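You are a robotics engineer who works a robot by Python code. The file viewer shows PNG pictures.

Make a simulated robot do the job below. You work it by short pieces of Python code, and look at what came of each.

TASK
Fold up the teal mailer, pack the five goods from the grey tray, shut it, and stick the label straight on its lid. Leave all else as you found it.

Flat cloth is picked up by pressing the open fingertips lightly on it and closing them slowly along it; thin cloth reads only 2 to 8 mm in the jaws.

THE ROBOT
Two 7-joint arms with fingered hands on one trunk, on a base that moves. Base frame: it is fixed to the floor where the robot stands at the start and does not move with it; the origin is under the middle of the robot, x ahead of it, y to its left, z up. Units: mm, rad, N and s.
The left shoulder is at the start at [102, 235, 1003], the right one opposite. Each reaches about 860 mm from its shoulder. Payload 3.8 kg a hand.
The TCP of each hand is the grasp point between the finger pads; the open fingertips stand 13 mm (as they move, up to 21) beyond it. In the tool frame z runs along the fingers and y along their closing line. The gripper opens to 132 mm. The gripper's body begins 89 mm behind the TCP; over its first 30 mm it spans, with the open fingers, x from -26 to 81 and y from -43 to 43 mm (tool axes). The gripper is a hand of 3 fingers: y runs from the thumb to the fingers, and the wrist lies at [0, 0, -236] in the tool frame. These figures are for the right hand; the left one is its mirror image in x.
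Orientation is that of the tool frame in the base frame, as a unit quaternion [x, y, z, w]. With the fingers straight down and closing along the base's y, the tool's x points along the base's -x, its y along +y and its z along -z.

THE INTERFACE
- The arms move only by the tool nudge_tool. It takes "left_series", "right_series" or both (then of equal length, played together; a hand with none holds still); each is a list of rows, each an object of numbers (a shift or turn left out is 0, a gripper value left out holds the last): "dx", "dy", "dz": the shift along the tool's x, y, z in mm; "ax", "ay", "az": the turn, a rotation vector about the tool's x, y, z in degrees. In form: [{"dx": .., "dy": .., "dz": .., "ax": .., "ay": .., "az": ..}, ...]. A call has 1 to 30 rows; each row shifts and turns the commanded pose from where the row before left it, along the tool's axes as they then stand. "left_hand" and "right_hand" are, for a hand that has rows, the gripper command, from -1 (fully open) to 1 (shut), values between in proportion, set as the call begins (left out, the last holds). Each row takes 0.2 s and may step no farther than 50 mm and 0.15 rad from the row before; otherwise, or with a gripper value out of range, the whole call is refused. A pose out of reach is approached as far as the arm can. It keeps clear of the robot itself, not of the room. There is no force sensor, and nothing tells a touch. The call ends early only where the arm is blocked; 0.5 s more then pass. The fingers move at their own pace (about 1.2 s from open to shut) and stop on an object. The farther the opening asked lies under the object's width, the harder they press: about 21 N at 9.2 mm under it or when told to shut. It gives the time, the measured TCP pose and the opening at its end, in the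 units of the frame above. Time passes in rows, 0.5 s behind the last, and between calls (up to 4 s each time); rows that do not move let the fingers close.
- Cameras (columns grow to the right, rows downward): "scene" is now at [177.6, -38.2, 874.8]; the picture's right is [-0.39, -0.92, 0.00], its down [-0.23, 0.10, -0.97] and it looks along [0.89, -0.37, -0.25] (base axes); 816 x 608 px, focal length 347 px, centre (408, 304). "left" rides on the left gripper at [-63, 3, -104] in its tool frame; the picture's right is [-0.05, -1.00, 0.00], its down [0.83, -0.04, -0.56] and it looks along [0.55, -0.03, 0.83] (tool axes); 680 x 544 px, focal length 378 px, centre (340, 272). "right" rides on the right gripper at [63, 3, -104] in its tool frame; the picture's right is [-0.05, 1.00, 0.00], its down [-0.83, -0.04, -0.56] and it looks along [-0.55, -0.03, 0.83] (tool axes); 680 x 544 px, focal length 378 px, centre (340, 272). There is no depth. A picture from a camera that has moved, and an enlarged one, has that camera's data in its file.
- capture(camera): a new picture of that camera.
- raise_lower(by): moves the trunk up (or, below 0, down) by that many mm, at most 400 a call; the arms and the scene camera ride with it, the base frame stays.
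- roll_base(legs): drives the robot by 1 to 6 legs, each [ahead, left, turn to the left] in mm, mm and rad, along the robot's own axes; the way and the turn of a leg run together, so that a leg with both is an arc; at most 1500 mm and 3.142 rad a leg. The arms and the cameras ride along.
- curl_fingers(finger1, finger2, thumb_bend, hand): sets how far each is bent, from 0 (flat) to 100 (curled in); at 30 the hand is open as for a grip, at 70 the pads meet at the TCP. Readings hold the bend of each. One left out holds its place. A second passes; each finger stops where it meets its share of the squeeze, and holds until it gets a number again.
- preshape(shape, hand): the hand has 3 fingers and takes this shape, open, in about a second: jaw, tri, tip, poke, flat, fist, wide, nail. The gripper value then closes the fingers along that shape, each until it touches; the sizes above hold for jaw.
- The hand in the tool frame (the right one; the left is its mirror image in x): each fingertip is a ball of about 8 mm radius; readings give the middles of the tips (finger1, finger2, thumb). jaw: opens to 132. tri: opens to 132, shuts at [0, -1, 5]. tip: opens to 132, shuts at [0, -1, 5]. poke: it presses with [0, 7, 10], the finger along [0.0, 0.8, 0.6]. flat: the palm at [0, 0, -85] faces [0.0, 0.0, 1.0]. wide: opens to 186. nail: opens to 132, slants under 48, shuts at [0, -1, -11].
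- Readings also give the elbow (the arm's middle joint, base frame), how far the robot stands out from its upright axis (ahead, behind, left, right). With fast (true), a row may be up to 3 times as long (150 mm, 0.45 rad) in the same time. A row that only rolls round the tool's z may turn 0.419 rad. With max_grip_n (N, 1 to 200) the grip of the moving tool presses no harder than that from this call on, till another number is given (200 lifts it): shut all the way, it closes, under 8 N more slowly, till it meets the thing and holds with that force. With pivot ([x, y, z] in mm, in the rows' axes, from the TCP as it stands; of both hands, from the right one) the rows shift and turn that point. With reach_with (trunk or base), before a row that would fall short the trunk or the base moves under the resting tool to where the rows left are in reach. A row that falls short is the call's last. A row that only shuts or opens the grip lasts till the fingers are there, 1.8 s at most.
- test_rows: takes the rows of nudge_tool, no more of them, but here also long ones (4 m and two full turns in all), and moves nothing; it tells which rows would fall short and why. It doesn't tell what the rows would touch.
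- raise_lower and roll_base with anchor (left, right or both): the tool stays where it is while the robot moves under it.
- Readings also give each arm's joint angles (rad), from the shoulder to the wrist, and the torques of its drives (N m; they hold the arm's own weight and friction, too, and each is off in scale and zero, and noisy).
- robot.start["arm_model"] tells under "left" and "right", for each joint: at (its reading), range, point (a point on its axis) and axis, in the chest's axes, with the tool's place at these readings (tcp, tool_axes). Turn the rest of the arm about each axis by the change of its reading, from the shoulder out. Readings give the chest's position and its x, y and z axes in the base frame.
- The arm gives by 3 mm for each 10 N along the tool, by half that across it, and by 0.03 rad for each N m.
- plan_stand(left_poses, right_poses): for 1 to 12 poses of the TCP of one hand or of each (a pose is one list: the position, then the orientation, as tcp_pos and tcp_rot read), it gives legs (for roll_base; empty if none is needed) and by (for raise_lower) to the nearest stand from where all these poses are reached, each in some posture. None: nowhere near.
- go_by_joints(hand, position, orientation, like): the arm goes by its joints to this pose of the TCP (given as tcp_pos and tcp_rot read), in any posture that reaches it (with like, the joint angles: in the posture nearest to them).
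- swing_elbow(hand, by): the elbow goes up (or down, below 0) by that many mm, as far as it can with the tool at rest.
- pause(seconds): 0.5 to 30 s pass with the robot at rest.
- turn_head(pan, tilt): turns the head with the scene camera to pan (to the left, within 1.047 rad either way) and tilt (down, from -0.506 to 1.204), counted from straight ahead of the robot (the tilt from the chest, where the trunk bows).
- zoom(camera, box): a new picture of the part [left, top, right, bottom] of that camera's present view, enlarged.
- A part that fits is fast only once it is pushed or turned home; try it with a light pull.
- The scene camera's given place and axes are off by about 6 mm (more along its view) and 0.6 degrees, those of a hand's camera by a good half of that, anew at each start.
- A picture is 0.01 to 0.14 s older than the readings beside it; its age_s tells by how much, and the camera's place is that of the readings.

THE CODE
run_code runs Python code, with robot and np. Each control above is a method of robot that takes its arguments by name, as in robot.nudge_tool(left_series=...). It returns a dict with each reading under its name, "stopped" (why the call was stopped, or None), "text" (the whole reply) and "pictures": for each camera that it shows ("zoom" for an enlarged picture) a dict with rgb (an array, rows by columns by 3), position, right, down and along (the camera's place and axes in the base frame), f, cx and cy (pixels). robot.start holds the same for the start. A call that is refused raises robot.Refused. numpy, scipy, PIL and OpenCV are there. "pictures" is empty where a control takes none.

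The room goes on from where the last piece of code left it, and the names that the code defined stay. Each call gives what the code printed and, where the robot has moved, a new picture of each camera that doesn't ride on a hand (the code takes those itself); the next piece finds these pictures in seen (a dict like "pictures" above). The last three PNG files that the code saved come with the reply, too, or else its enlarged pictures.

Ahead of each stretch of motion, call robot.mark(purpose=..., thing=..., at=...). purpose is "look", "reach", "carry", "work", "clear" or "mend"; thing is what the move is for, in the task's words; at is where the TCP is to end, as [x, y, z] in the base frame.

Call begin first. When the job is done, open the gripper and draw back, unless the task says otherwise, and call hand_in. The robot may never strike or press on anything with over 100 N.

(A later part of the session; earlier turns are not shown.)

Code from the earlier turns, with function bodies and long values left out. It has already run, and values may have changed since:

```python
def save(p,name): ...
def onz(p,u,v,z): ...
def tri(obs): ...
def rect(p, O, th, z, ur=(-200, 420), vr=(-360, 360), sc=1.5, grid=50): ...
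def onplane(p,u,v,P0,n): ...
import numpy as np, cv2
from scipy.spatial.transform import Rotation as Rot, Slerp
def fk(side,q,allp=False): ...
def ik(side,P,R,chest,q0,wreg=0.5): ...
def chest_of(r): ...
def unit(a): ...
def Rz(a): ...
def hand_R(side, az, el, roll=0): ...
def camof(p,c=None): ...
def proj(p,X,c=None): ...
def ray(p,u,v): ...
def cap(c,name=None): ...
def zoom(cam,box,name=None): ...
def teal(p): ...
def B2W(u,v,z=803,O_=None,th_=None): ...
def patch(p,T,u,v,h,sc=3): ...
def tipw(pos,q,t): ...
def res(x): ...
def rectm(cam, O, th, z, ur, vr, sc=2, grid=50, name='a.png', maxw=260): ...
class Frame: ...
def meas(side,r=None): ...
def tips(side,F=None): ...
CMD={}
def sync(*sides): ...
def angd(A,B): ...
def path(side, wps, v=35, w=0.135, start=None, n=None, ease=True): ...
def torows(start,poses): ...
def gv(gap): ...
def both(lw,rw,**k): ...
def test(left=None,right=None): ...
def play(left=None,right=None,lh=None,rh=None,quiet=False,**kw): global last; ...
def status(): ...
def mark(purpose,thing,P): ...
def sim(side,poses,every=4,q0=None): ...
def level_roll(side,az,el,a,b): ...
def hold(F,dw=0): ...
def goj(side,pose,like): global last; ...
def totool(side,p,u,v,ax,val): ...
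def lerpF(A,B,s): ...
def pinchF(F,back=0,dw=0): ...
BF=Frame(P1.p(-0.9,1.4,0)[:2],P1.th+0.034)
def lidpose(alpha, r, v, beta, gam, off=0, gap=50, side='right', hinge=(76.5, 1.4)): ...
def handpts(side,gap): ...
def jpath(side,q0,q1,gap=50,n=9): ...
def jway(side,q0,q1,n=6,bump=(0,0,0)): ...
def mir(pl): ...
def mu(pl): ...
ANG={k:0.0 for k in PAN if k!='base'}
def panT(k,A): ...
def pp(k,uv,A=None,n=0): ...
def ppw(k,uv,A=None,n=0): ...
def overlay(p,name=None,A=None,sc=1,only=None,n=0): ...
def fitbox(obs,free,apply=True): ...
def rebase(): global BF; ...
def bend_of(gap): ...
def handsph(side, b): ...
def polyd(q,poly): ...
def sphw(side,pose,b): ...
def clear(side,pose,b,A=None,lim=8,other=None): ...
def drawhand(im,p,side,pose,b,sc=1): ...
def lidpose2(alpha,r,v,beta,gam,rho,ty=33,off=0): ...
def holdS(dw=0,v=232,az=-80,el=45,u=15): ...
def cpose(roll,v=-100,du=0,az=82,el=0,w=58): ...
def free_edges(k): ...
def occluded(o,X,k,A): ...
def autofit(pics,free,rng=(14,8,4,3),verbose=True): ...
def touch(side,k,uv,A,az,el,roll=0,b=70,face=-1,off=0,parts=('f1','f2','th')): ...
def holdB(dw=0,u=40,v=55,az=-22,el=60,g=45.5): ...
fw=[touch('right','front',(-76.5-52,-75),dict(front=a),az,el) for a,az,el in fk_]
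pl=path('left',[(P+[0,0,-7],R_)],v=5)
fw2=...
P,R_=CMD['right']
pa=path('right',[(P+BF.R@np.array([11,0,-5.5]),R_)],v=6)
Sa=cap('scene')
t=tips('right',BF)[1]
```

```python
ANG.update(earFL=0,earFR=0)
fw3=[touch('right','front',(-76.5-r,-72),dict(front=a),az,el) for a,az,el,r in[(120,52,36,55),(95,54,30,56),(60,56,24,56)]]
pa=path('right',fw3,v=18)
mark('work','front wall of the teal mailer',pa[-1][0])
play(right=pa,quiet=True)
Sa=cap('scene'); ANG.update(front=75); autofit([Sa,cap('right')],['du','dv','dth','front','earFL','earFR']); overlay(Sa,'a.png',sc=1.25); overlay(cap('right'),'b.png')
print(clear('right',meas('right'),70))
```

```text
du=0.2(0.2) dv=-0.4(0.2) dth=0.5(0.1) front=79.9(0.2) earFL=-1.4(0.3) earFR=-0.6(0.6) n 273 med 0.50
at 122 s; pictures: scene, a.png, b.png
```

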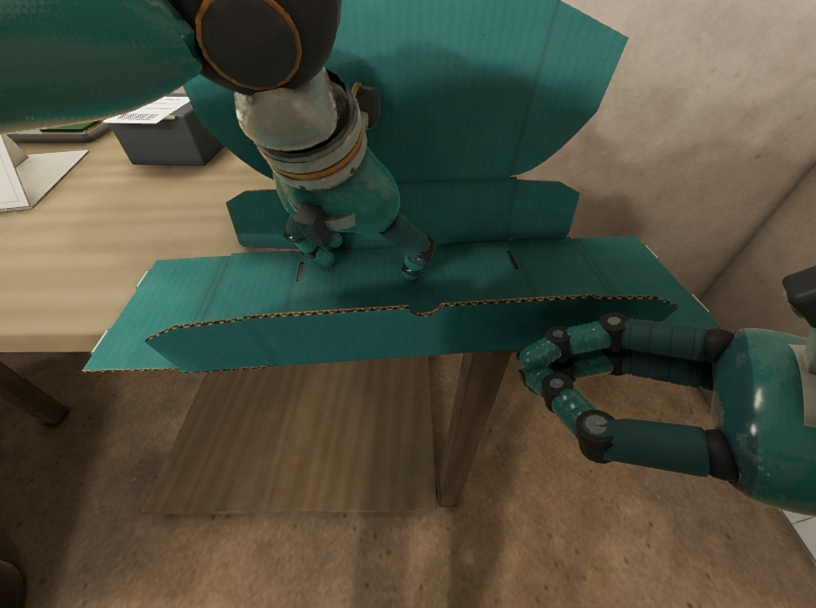

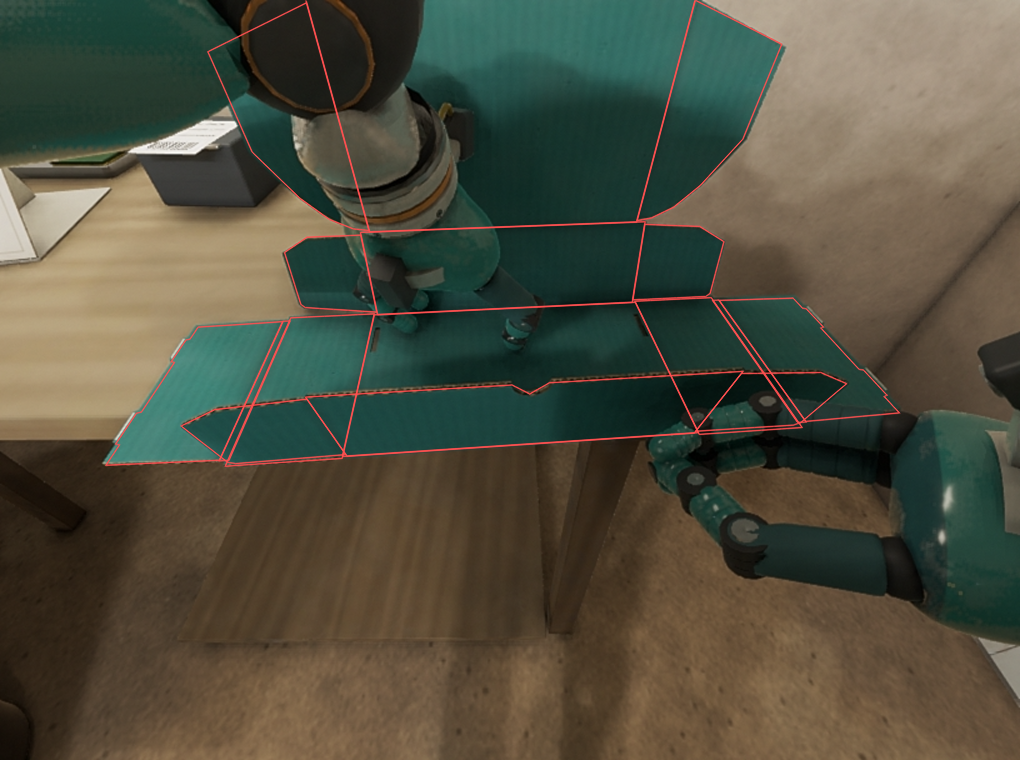

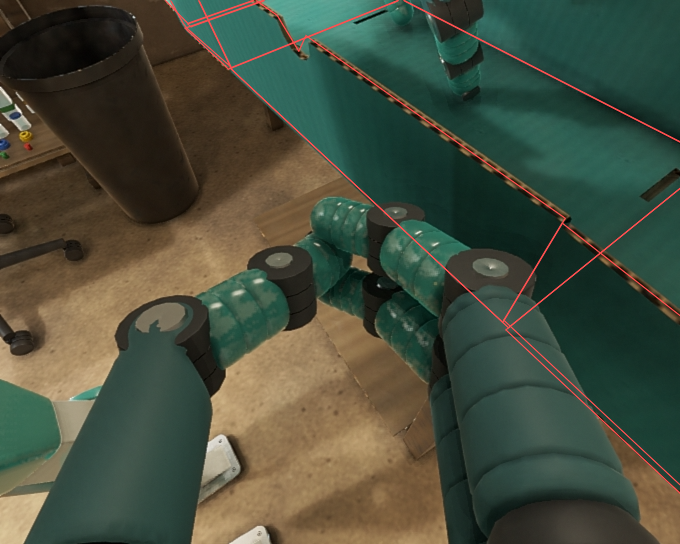

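```python
rebase(); ANG.update(earFL=0,earFR=0)
def earpose(side,v,w=28,el=20,u=0,tz=4.5):
    s=1 if side=='left' else -1
    return BF.pose(side,(u,s*v,w),-90*s,el,0,tip=(0,0,tz))
rw=[BF.pose('right',(-150,-150,55),62,22,0),BF.pose('right',(-110,-240,58),78,20,0),earpose('right',225,42)]
pr=path('right',rw)
for i,ps in enumerate(pr): print(i,BF.inv(ps[0]).round(0),clear('right',ps,max(70-7*i,30)))
sim('right',pr+[earpose('right',170),earpose('right',82)],4)
for v,a,b in((165,51,52),(127,88,52),(100,118,52),(82,138,52)): print(v,clear('right',earpose('right',v),b,dict(earFR=a,earBR=a),other=(meas('left'),48)))
```

```text
0 [-136.  -91.   45.] 
1 [-148. -121.   52.] 
2 [-150. -151.   55.] 
3 [-140. -186.   57.] f1T-earFR- 8
4 [-125. -222.   58.] 
5 [-110. -240.   58.] 
6 [ -91. -241.   57.] 
7 [ -60. -238.   53.] 
8 [ -21. -233.   47.] 
9 [  -0. -229.   44.] 
0 [-0.22, 0.24, -0.04, 2.25, 1.17, -1.18, 0.58] err 0.0 elbow [-546. -279.   75.] wrist [-254. -272.  140.]
4 [-0.02, 0.51, 0.23, 1.86, 1.73, -1.5, 0.27] err 0.0 elbow [-482. -375.  100.] wrist [-191. -433.  141.]
8 [0.49, 0.57, 0.07, 1.2, 1.75, -1.74, -0.0] err 0.0 elbow [-318. -383.  137.] wrist [ -28. -455.  128.]
11 [0.53, 0.35, -0.08, 1.3, 1.59, -1.55, 0.11] err 0.0 elbow [-299. -315.  111.] wrist [   0. -308.  110.]
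165 thT-earFR- 1, f1T-earBR- -4, f2T-outR+ 6
127 thT-earFR- -1, f1T-earBR- -5, f2T-outR+ 6
100 f2T-base+ 6, thT-earFR- -5, f1T-earBR- -7
82 f2T-base+ 6, thT-earFR- -2, f1T-earBR- -3
at 122 s; pictures: none, as the robot has not moved
```

```python
rw=[BF.pose('right',(-165,-155,55),62,22,0),BF.pose('right',(-120,-255,58),78,20,0),earpose('right',222,40)]
pr=path('right',rw,v=40)
mark('reach','right ears of the teal mailer',earpose('right',160,31)[0])
play(right=pr,rh=-1,quiet=True)
last=robot.preshape(shape='wide',hand='right'); print(last['right_fingertips'],last['right_bend'],last['right_finger_gap']); status()
Ra=cap('right'); Sa=cap('scene'); autofit([Sa,Ra],['du','dv','dth','front','earFL','earFR','back','earBR','lid']); overlay(Ra,'b.png');
```

```text
[[11.6, 101.1, -11.9], [-12.0, 101.6, -12.5], [-0.1, -101.7, -14.6]] [2.0, 2.0, 0.0] 186.1
left tcp [35.9 41.4 18.6] meas-cmd [ 0.7 -4.5 15.3] [-0.3 -0.8  0. ] gap 73.8 q [1.0, 0.61, -1.09, 1.87, 0.62, -1.44, 2.58] tq [0.1, 4.3, -5.2, -2.8, 2.1, -1.2, 0.2]
   tips [[65.6, 76.7, 22.1], [46.6, 86.2, 10.9], [18.9, -1.5, 12.8]]
right tcp [   0.9 -224.2   39.7] meas-cmd [ 0.9  2.1 -1.8] [ 0.4 -0.4 -0.1] gap 186.1 q [0.58, 0.57, -0.0, 1.05, 1.76, -1.73, -0.08] tq [11.2, 8.0, 2.6, 4.6, 0.8, 0.0, 0.0]
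   tips [[101.9, -231.6, 55.4], [102.6, -240.1, 33.3], [-100.8, -237.8, 43.8]]
du=-0.1(0.1) dv=0.2(0.1) dth=-0.1(0.0) front=80.6(0.2) earFL=-2.0(0.4) earFR=-0.0(0.2) back=81.7(0.4) earBR=2.3(0.3) lid=14.1(0.7) n 330 med 0.52
at 125 s; pictures: scene, b.png
```

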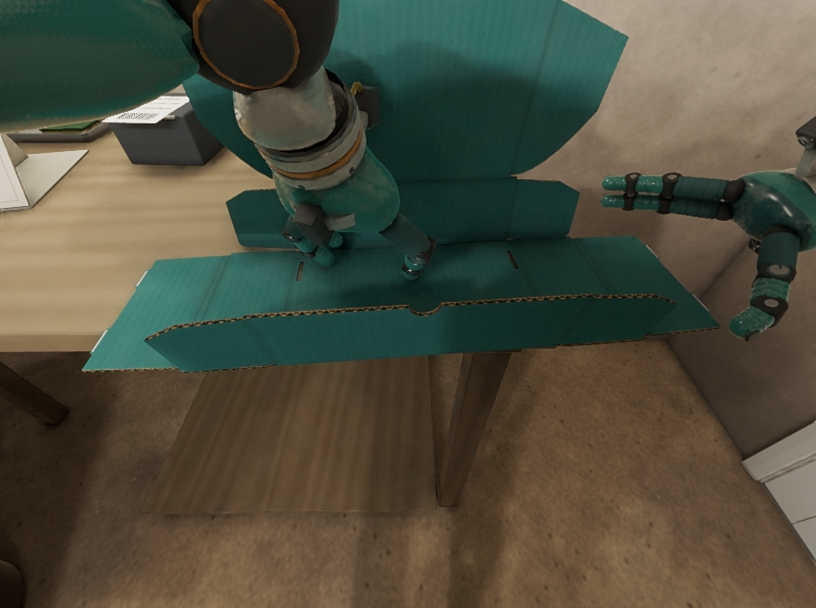

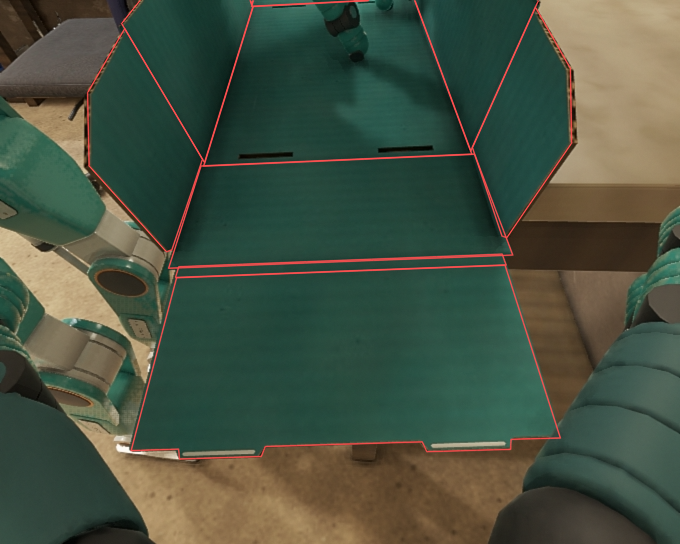

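```python
mark('reach','right ears of the teal mailer',earpose('right',160,31)[0])
play(right=path('right',[earpose('right',160,31)],v=22),quiet=True)
mark('work','right ears of the teal mailer',earpose('right',82,31)[0])
play(right=[CMD['right']]*3+path('right',[earpose('right',152,31)],v=4),rh=1-2*60/186)
print(last['right_fingertips'],last['right_bend'])
Ra=cap('right'); Sa=cap('scene'); ANG.update(earFR=60,earBR=60); autofit([Sa,Ra],['du','dv','dth','front','earFR','back','earBR','lid']); overlay(Ra,'b.png');
```

```text
left tcp [36.  41.6 18.7] meas-cmd [ 0.8 -4.3 15.4] [-0.5 -1.  -0. ] gap 74.3 q [1.0, 0.61, -1.09, 1.87, 0.62, -1.44, 2.58] tq [-0.2, 4.2, -4.4, -2.4, 2.3, -0.9, -0.0]
   tips [[65.7, 76.9, 22.2], [46.7, 86.4, 10.9], [19.0, -1.3, 12.9]]
right tcp [   2.  -156.3   33.7] meas-cmd [ 2.  -0.1  1.2] [ 0.4 -0.4  0.1] gap 165.2 q [0.54, 0.47, -0.05, 1.2, 1.7, -1.62, 0.01] tq [11.7, 4.3, 2.1, 5.0, 1.1, 0.1, -0.0]
   tips [[98.1, -159.4, 48.5], [84.4, -160.6, 22.5], [-87.2, -161.7, 34.5]]
  >> right joints allow a turn about the tool's z of: [2.967, -2.967]
[[12.1, 96.3, -7.8], [-12.6, 82.4, -0.2], [-0.3, -89.2, -5.4]] [9.0, 23.0, 3.0]
du=1.4(0.1) dv=-0.6(0.1) dth=0.3(0.0) front=79.6(0.2) earFR=-177.4(0.6) back=79.2(0.6) earBR=43.6(3.2) lid=19.4(1.0) n 247 med 0.44
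at 129 s; pictures: scene, b.png
```

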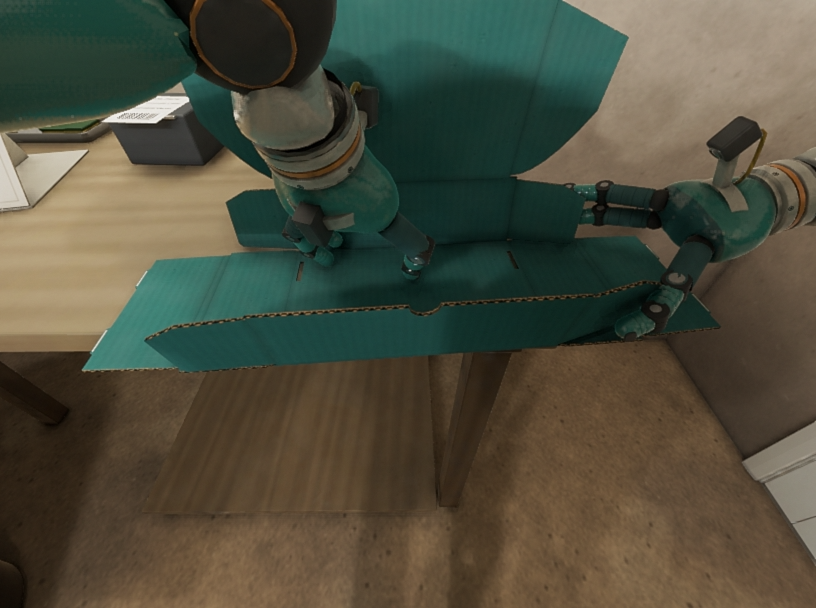

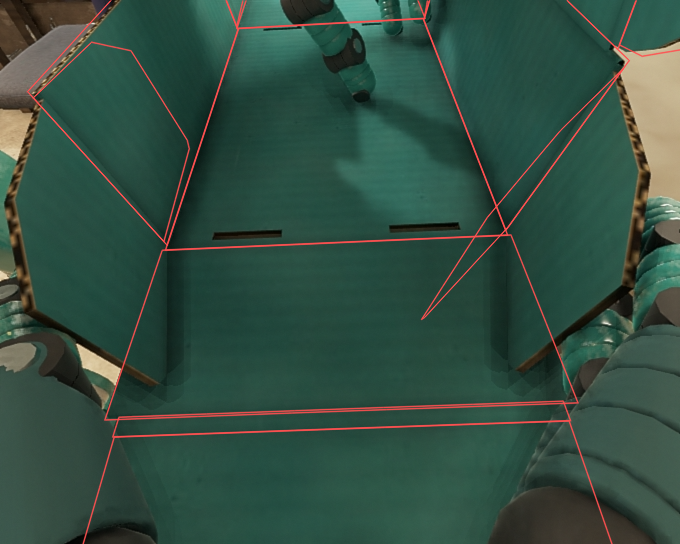

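```python
last=robot.pause(seconds=0.5); status(); print(last['right_fingertips'],last['right_bend'])
Ra=cap('right','b.png')
```

```text
left tcp [36.1 41.6 18.6] meas-cmd [ 0.9 -4.3 15.3] [-0.3 -0.8  0. ] gap 73.8 q [1.0, 0.61, -1.09, 1.87, 0.62, -1.44, 2.58] tq [-0.1, 4.0, -4.9, -2.6, 2.2, -1.1, 0.2]
   tips [[65.7, 77.0, 22.1], [46.7, 86.5, 10.9], [19.1, -1.3, 12.8]]
right tcp [   1.8 -156.2   33.8] meas-cmd [1.8 0.1 1.3] [ 0.3 -0.3  0.1] gap 156.2 q [0.54, 0.47, -0.05, 1.2, 1.7, -1.62, 0.01] tq [11.0, 5.1, 2.1, 5.1, 0.9, 0.2, 0.0]
   tips [[93.4, -157.3, 47.3], [80.1, -157.8, 22.4], [-85.5, -159.1, 34.5]]
[[11.7, 91.7, -5.6], [-11.8, 78.2, 2.3], [0.2, -87.3, -3.0]] [13.0, 27.0, 13.0]
at 129 s; pictures: scene, b.png
```

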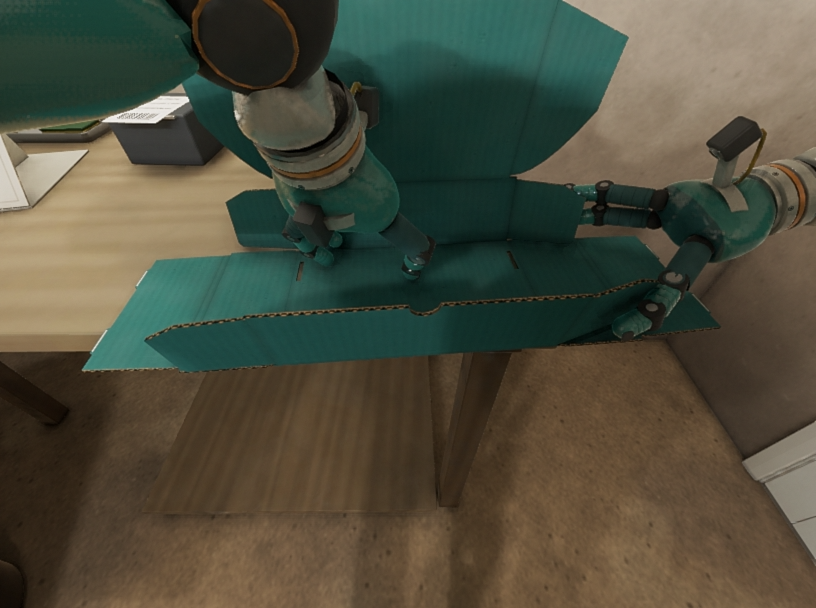

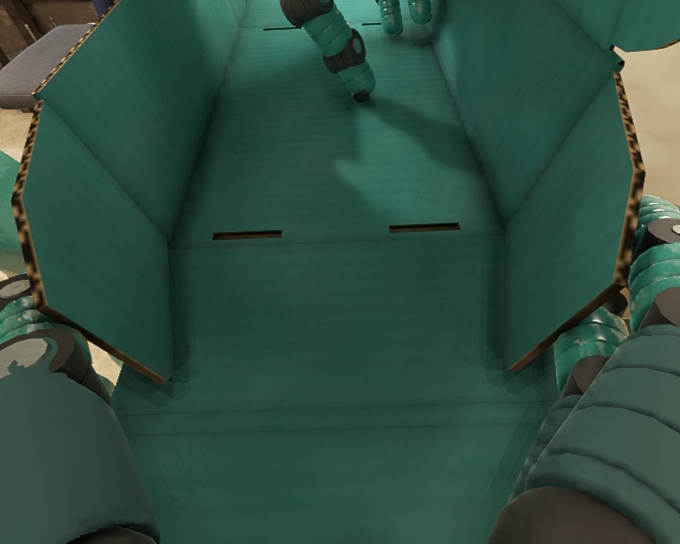

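```python
play(right=path('right',[earpose('right',163,31)],v=4)+[earpose('right',163,31)]*10); print(last['right_fingertips'],last['right_bend'])
Ra=cap('right','b.png')
```

```text
left tcp [35.9 41.6 18.8] meas-cmd [ 0.7 -4.3 15.5] [-0.3 -0.8  0. ] gap 74.1 q [1.0, 0.61, -1.09, 1.87, 0.62, -1.44, 2.58] tq [-0.5, 4.9, -4.8, -2.3, 2.2, -1.0, 0.1]
   tips [[65.5, 76.9, 22.3], [46.5, 86.4, 11.1], [18.9, -1.3, 13.0]]
right tcp [   0.7 -166.    31.6] meas-cmd [ 0.7  1.2 -0.9] [ 0.3 -0.5 -0.1] gap 102.0 q [0.55, 0.48, -0.04, 1.18, 1.71, -1.64, -0.0] tq [11.8, 6.4, 2.8, 4.6, 1.0, 0.1, 0.0]
   tips [[62.8, -155.2, 41.3], [51.7, -164.6, 19.1], [-57.0, -161.5, 29.6]]
  >> right joints allow a turn about the tool's z of: [2.967, -2.967]
[[12.3, 62.2, 7.2], [-11.7, 50.9, 5.8], [0.1, -57.7, 4.7]] [37.0, 44.0, 39.0]
at 133 s; pictures: scene, b.png
```

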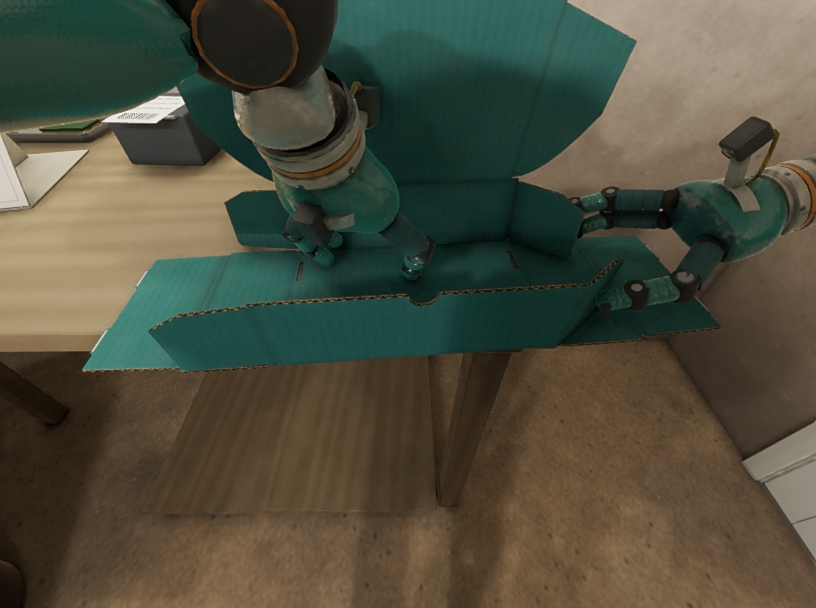

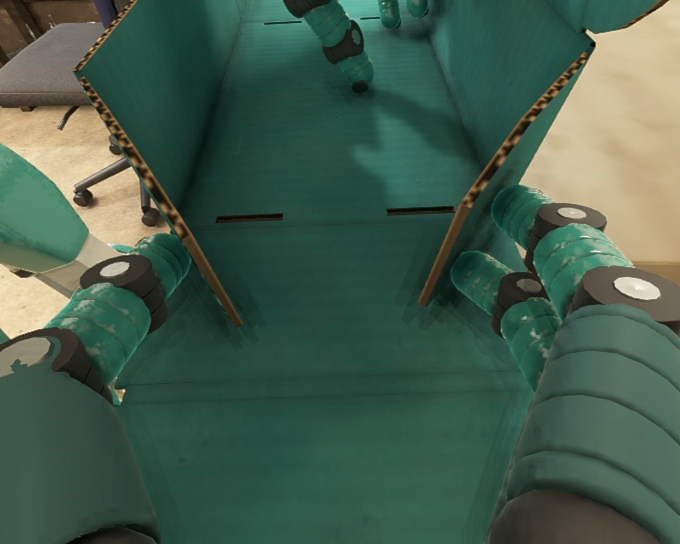

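```python
pa=path('right',[(*earpose('right',148,31),2.2),(*earpose('right',125,31),5),(*earpose('right',88,31),8)],ease=False)
play(right=pa); print(last['right_fingertips'],last['right_bend'])
Ra=cap('right'); Sa=cap('scene'); ANG.update(earFR=128,earBR=128,front=75,back=77,du=0,dv=0,dth=0,lid=15); autofit([Sa,Ra],['du','dv','dth','front','earFR','back','earBR','lid']); overlay(Ra,'b.png');
```

```text
left tcp [36.1 41.7 18.6] meas-cmd [ 0.9 -4.2 15.3] [-0.3 -0.9 -0.1] gap 73.8 q [1.0, 0.61, -1.09, 1.87, 0.62, -1.44, 2.58] tq [0.2, 4.1, -5.0, -2.3, 2.2, -1.1, 0.1]
   tips [[65.8, 77.0, 22.1], [46.8, 86.5, 10.9], [19.0, -1.2, 12.7]]
right tcp [  0.5 -91.2  32.2] meas-cmd [ 0.5  1.  -0.3] [ 0.4 -0.4 -0.1] gap 59.0 q [0.53, 0.38, -0.11, 1.3, 1.64, -1.52, 0.1] tq [10.9, 3.7, 2.1, 5.4, 0.9, 0.1, -0.0]
   tips [[37.8, -82.0, 42.2], [37.6, -90.3, 19.9], [-37.8, -88.4, 30.7]]
  >> right joints allow a turn about the tool's z of: [2.967, -2.967]
[[12.3, 37.4, 5.4], [-11.5, 37.0, 5.1], [-0.2, -38.3, 3.0]] [52.0, 52.0, 51.0]
du=1.1(0.2) dv=-0.2(0.1) dth=0.2(0.0) front=77.4(0.2) earFR=137.6(0.7) back=81.4(0.3) earBR=136.5(0.4) lid=16.0(0.6) n 253 med 0.50
at 139 s; pictures: scene, b.png
```

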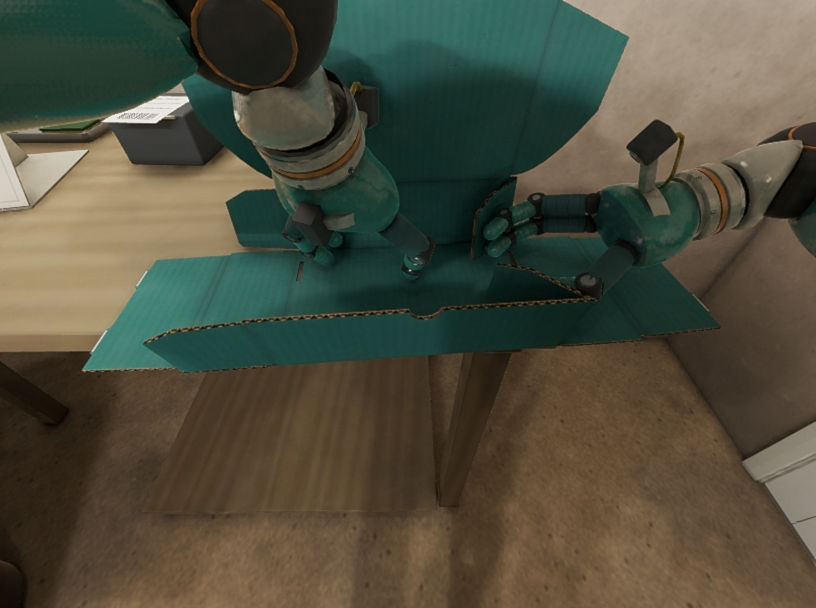

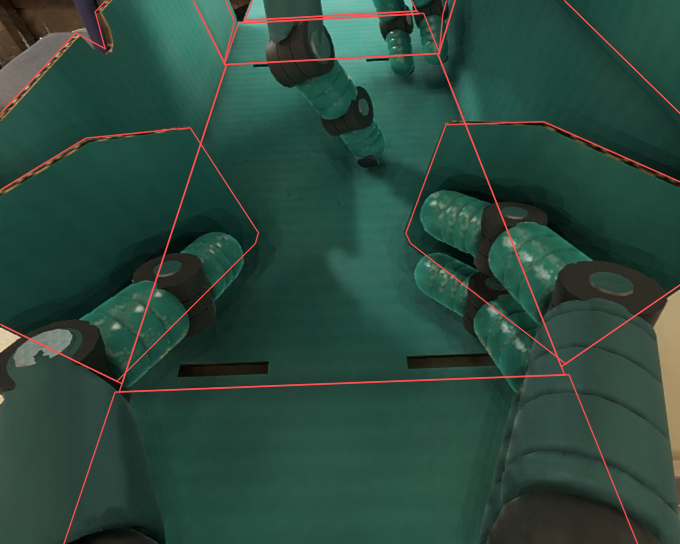

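```python
def gvs(side,gap): return float(np.clip(1-2*gap/(186. if last[side+'_shape']=='wide' else 132.),-1,1))
def Rx(a): return Rot.from_euler('x',a,degrees=True).as_matrix()
def touchR(side,k,uv,A,R,b=70,face=-1,off=0,parts=('f1','f2','th')):
    A={**ANG,**A}; S,nm=handsph(side,[b]*3 if np.isscalar(b) else b)
    idx=[i for i,n in enumerate(nm) if n[:2] in parts and n[2]=='T']; Rp,t=panT(k,A); n=face*Rp[:,2]
    X=S[idx,:3]@R.T; c=X.mean(0); d=((X-c)@n-S[idx,3]).min()
    return BF.p(pp(k,uv,A)+n*(1.4-d+off)-c),BF.R@R
def sidekey(side,out,phi,uc,ri,az,el,lean,b=56,off=0):
    S='R' if side=='right' else 'L'; s=-1 if side=='right' else 1
    A={'out'+S:out,'sp'+S:phi/2,'in'+S:phi/2}
    return touchR(side,'in'+S,(uc,s*(199.5+ri)),A,Rx(-s*lean)@hand_R(side,-s*az,el),b,-1,off,('th',)),A
ANG.update(earFR=88,earBR=88,front=80,back=81,du=0,dv=0,dth=0,lid=15)
SK=[(0,0,-45,45,35,-6,0),(15,0,-45,42,35,-3,0),(35,2,-42,40,35,5,0),(60,5,-38,40,35,18,5),(88,12,-28,42,30,35,12),(90,45,-15,46,18,50,22),(90,90,-3,50,5,60,22),(90,118,0,52,0,64,12),(90,140,0,52,0,66,3)]
q=np.array([-0.2,0.4,0.1,1.8,1.5,-0.6,0.3])
for k in SK:
    ps,A=sidekey('right',*k); q,e,_=ik('right',*ps,chest_of(last),q)
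    print(k[:2],BF.inv(ps[0]).round(0),[round(float(a),2) for a in q],round(e,1),'|',clear('right',ps,56,A,other=(meas('left'),48)),'|',clear('left',meas('left'),48,A,lim=2))
```

```text
(0, 0) [ -31. -273.   -8.] [-0.0, 0.18, 0.34, 1.4, 2.02, -1.11, -0.31] 0.0 | thT-inR- 0 | f2T-base+ 1
(15, 0) [ -31. -268.   23.] [-0.05, 0.21, 0.3, 1.6, 1.94, -1.01, -0.14] 0.0 | thT-inR- 0 | f2T-base+ 1
(35, 2) [ -28. -251.   64.] [-0.1, 0.28, 0.24, 1.87, 1.67, -0.88, 0.25] 0.0 | thT-inR- -0 | f2T-base+ 1
(60, 5) [ -24. -213.  101.] [-0.04, 0.28, 0.2, 2.11, 1.24, -0.99, 0.81] 0.0 | thT-inR- -0 | f2T-base+ 1
(88, 12) [ -16. -153.  120.] [0.13, 0.19, 0.09, 2.28, 0.79, -1.33, 1.31] 0.0 | thT-inR- 0 | f2T-base+ 1
(90, 45) [  -8. -122.  111.] [0.28, 0.09, 0.02, 2.25, 0.58, -1.6, 1.66] 0.0 | thT-inR- 0 | f2T-base+ 1
(90, 90) [ -3. -96.  80.] [0.38, 0.01, -0.08, 2.15, 0.35, -1.76, 1.88] 0.0 | f2D-earFR- -3, f1T-earBR- -2, f2T-outR- -7, f1T-spR- -2, thT-inR- -0 | f2T-base+ 1
(90, 118) [ -2. -96.  59.] [0.44, 0.02, -0.2, 2.07, 0.16, -1.85, 1.96] 0.0 | f2T-earFR- -4, f1T-earBR- -2, f2T-outR- -5, f1D-spR- 7, thT-inR- 0 | f2T-base+ 1
(90, 140) [  -2. -105.   45.] [0.48, 0.05, -0.29, 2.02, 0.06, -1.9, 1.96] 0.0 | f2T-earFR- 7, f1T-earBR- 7, f2T-outR- 6, thT-inR- -0 | f2T-base+ 1
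at 139 s; pictures: none, as the robot has not moved
```

```python
bb=bend_of(50)
SK=[(0,0,-42,45,38,-6,0),(15,0,-42,42,38,-3,0),(35,2,-40,40,37,5,0),(60,5,-36,40,35,18,5),(88,12,-28,40,30,35,12),(90,45,-15,41,18,50,22),(90,90,-3,41,5,60,20),(90,118,0,44,0,64,10),(90,140,0,47,0,66,2)]
for k in SK[5:]:
    ps,A=sidekey('right',*k,b=bb); print(k[:2],clear('right',ps,bb,A,other=(meas('left'),48)))
rw=[(*earpose('right',150,32),20),BF.pose('right',(-5,-270,42),78,16,0),BF.pose('right',(-25,-325,15),56,4,0),BF.pose('right',(-32,-318,-14),44,-4,0),(*sidekey('right',*SK[0],b=bb,off=5)[0],22)]
pr=path('right',rw)
for i,ps in enumerate(pr): print(i,BF.inv(ps[0]).round(0),clear('right',ps,52,dict(earFR=75,earBR=75)))
pa=path('right',[sidekey('right',*k,b=bb)[0] for k in SK],v=16,start=pr[-1]); test(right=pr+pa)
mark('reach','right side wall of the teal mailer',pr[-1][0])
play(right=[CMD['right']]*6+pr[:8],quiet=True)
Ra=cap('right'); Sa=cap('scene'); ANG.update(earFR=78,earBR=78); autofit([Sa,Ra],['du','dv','dth','front','earFR','back','earBR','lid']); overlay(Ra,'b.png');
```

```text
(90, 45) thT-inR- 0
(90, 90) f2T-earFR- 8, f2T-outR- 6, thT-inR- -0
(90, 118) f2T-earFR- 7, f2T-outR- 7, thT-inR- -0
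(90, 140) thT-inR- 0
0 [  0. -99.  33.] thM-earFR+ -8, f1M-earBR+ -10
1 [   0. -116.   33.] thD-earFR- -9, f2D-earBR- -9
2 [   0. -138.   33.] thT-earFR- -5, f1T-earBR- -8
3 [  -0. -162.   34.] 
4 [  -0. -197.   37.] 
5 [  -2. -236.   40.] 
6 [  -4. -267.   42.] 
7 [ -10. -290.   39.] 
8 [ -16. -310.   31.] 
9 [ -23. -323.   20.] 
10 [ -27. -325.    6.] 
11 [ -31. -320.  -12.] 
12 [ -32. -311.  -14.] thT-inR- 7
13 [ -28. -288.  -14.] thT-inR- 5
14 [ -25. -273.  -13.] thT-inR- 5
right_series every row is in reach
right fingertips at the last pose, as now bent (base frame): [[366.0, -403.0, 849.0], [345.0, -398.0, 839.0], [369.0, -326.0, 849.0]]
du=0.9(0.1) dv=0.1(0.2) dth=0.1(0.0) front=75.7(0.2) earFR=72.9(0.5) back=77.6(0.4) earBR=73.3(0.3) lid=17.4(0.7) n 319 med 0.47
at 143 s; pictures: scene, b.png
```

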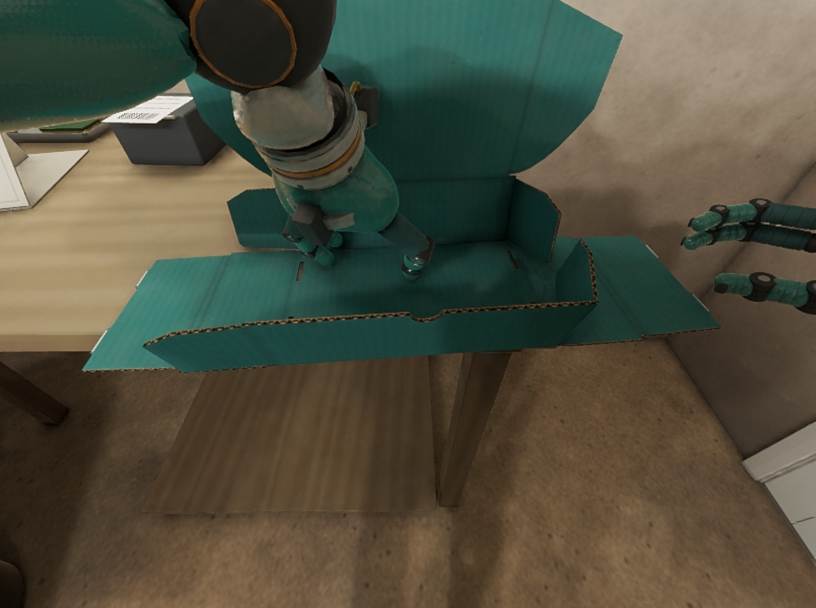

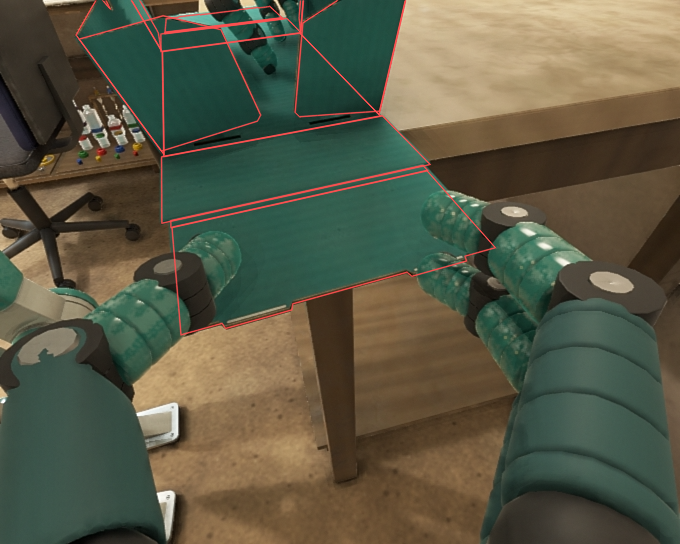

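```python
rebase()
play(right=pr[8:],rh=gvs('right',50),quiet=True)
pa=path('right',[sidekey('right',*k,b=bb)[0] for k in SK[:5]],v=17)
mark('work','right side wall of the teal mailer',sidekey('right',*SK[-1],b=bb)[0][0])
play(right=pa)
Ra=cap('right'); Sa=cap('scene'); La=cap('left'); ANG.update(outR=85,spR=8,inR=8,earFR=86,earBR=86); autofit([Sa,Ra,La],['du','dv','dth','front','back','outR','inR']); overlay(Ra,'b.png'); overlay(La,'c.png'); overlay(Sa,'a.png');
```

```text
left tcp [35.2 41.4 18.8] meas-cmd [ 0.8 -4.3 15.5] [-0.5 -0.8 -0.1] gap 73.9 q [1.0, 0.61, -1.09, 1.87, 0.62, -1.44, 2.57] tq [-0.6, 4.8, -5.0, -1.8, 2.2, -0.9, 0.1]
   tips [[65.0, 76.6, 22.2], [46.1, 86.1, 10.9], [18.5, -1.0, 13.0]]
right tcp [ -13.3 -153.3  118. ] meas-cmd [1.2 1.8 0.2] [ 0.2 -0.1 -0.1] gap 50.2 q [0.12, 0.29, 0.03, 2.26, 0.81, -1.23, 1.38] tq [6.6, 2.6, 0.9, 5.2, 0.7, 1.0, -0.0]
   tips [[13.5, -177.2, 119.5], [0.6, -180.4, 98.7], [-27.6, -122.6, 121.8]]
  >> right joints allow a turn about the tool's z of: [1.222, -6.283]
du=0.2(0.2) dv=-0.3(0.2) dth=0.0(0.1) front=72.7(0.2) back=74.6(0.2) outR=89.1(0.3) inR=5.1(0.7) n 260 med 0.51
at 148 s; pictures: scene, b.png, c.png, a.png
```

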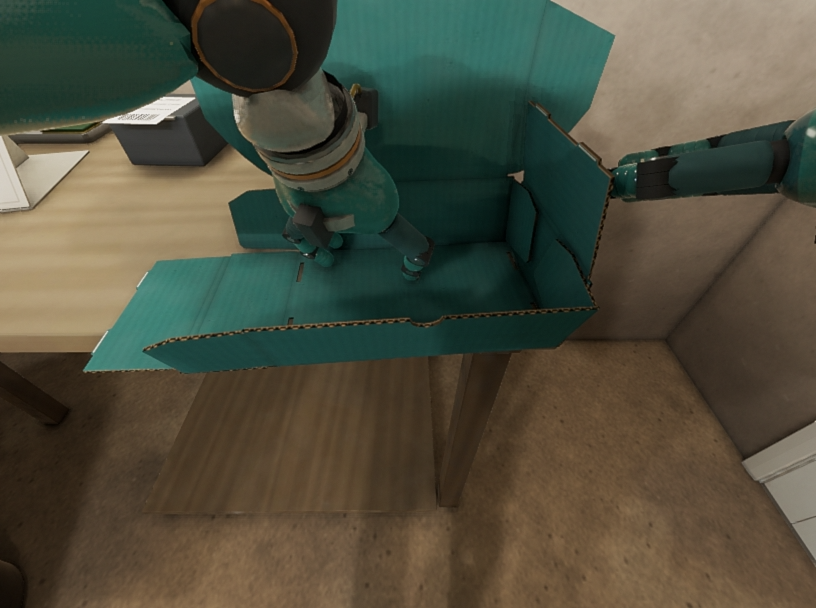

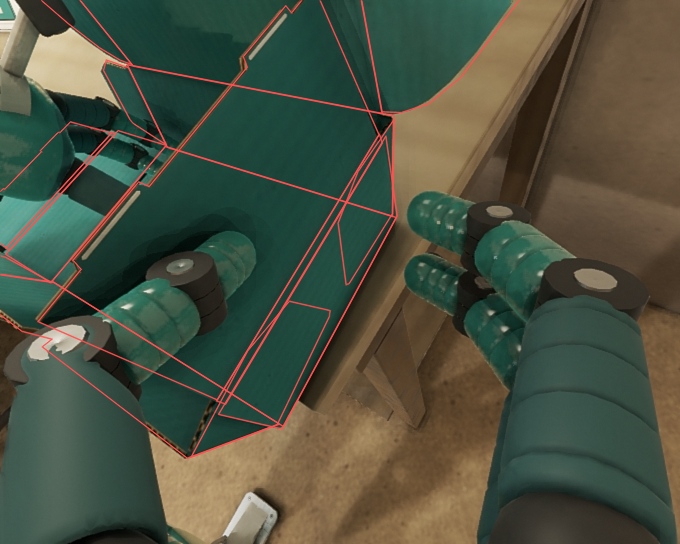

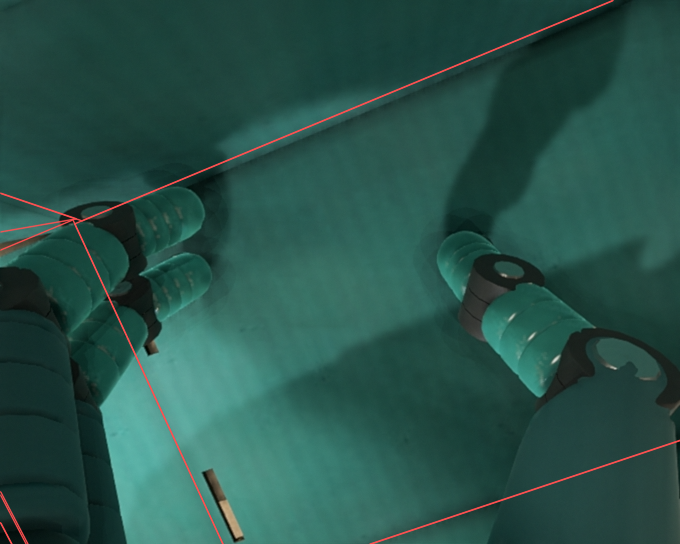

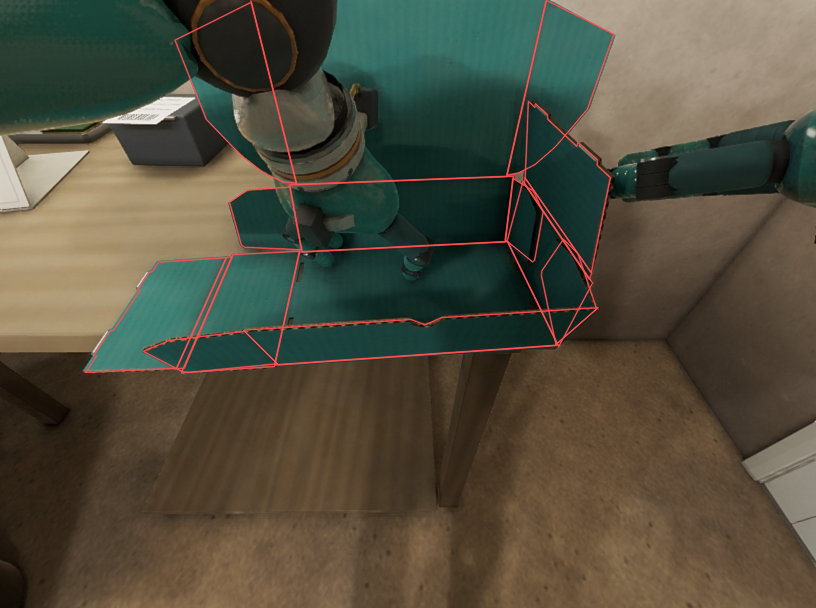

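```python
pa=path('right',[sidekey('right',*k,b=bb)[0] for k in SK[5:8]],v=12)
play(right=pa)
Ra=cap('right','d.png'); Sa=cap('scene'); La=cap('left'); ANG.update(outR=88,spR=59,inR=59,front=80,back=80,earFR=90,earBR=90); overlay(Ra,'b.png'); overlay(Sa,'a.png');
```

```text
left tcp [34.9 40.9 18.6] meas-cmd [ 0.5 -4.7 15.3] [-0.5 -1.1 -0.1] gap 73.3 q [1.0, 0.61, -1.09, 1.86, 0.62, -1.43, 2.57] tq [-2.0, 4.4, -6.8, -1.8, 3.3, -1.5, 0.1]
   tips [[64.7, 76.1, 22.1], [46.3, 87.0, 10.7], [18.1, -0.0, 13.0]]
right tcp [  -1.4 -105.    81.8] meas-cmd [ 0.4  0.3 18.3] [ 2.8 -1.5  0.4] gap 52.0 q [0.48, 0.12, -0.22, 2.11, 0.28, -1.86, 2.05] tq [-4.5, 1.1, -4.3, -7.3, -0.0, -2.9, -0.5]
   tips [[12.5, -137.4, 74.7], [-9.8, -135.4, 64.4], [-0.9, -71.4, 87.0]]
  >> right joints allow a turn about the tool's z of: [0.873, -6.283]
at 150 s; pictures: scene, d.png, b.png, a.png
```

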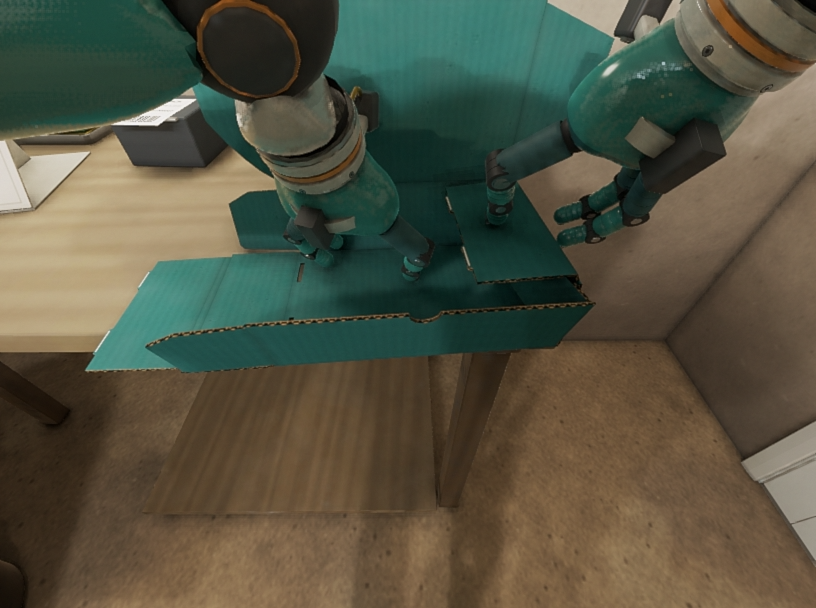

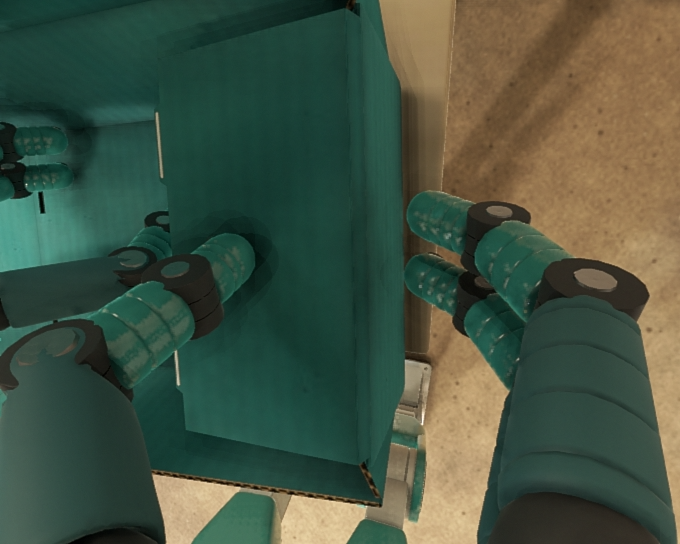

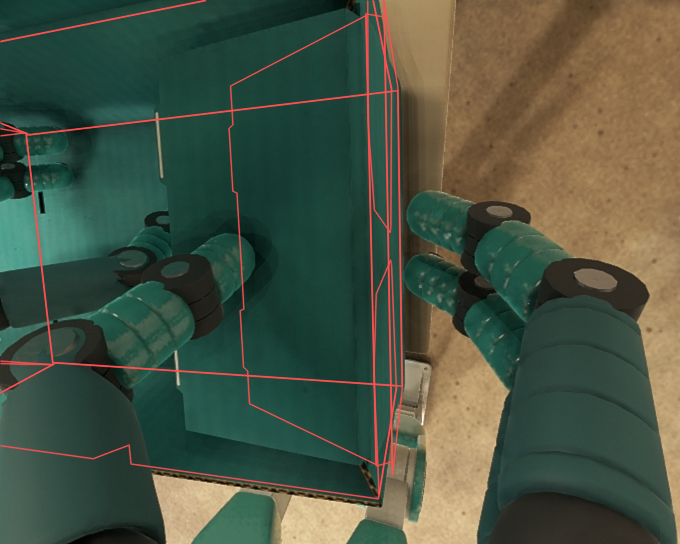

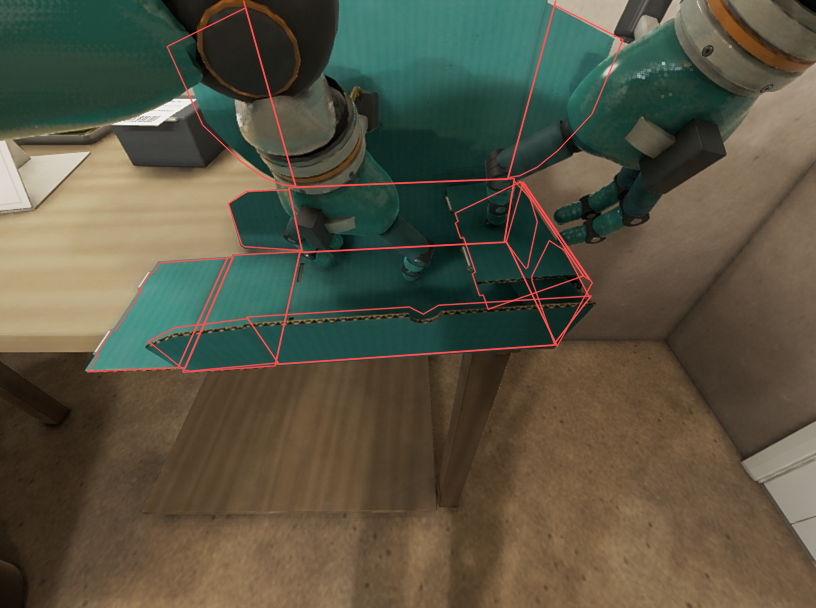

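```python
P,R_=CMD['right']
mark('mend','right side wall of the teal mailer',P+[0,0,12])
play(right=path('right',[(P+[0,0,12],R_)],v=7))
Ra=cap('right'); Sa=cap('scene'); ANG.update(outR=89,spR=45,inR=45,front=75,back=75,earFR=110,earBR=110)
autofit([Sa,Ra],['du','dv','dth','front','back','outR','inR','lid'])
z=zoom('scene',[430,160,650,360],'z1.png'); overlay(z,'a.png')
z=zoom('right',[260,400,440,544],'z2.png')
```

```text
left tcp [35.2 41.5 18.7] meas-cmd [ 0.8 -4.2 15.4] [-0.5 -0.8 -0.1] gap 74.1 q [1.0, 0.61, -1.09, 1.87, 0.62, -1.43, 2.57] tq [-0.8, 4.1, -5.1, -1.2, 2.6, -1.0, 0.1]
   tips [[65.0, 76.7, 22.1], [45.8, 86.0, 11.8], [17.7, -1.3, 12.3]]
right tcp [  -1.3 -106.5   85.3] meas-cmd [ 0.4 -1.2  9.8] [ 1.9 -0.9  0.4] gap 47.7 q [0.5, 0.12, -0.22, 2.12, 0.27, -1.9, 2.05] tq [3.7, 0.5, -2.4, -1.9, -0.1, -0.8, -0.1]
   tips [[12.5, -139.0, 78.5], [-10.0, -137.2, 68.5], [1.0, -72.1, 87.9]]
  >> right joints allow a turn about the tool's z of: [0.873, -6.283]
du=-1.0(0.3) dv=0.2(0.2) dth=-0.2(0.1) front=75.8(0.2) back=75.3(0.6) outR=91.6(0.3) inR=44.8(0.3) lid=18.1(1.7) n 183 med 0.52
at 151 s; pictures: scene, z1.png, a.png, z2.png
```

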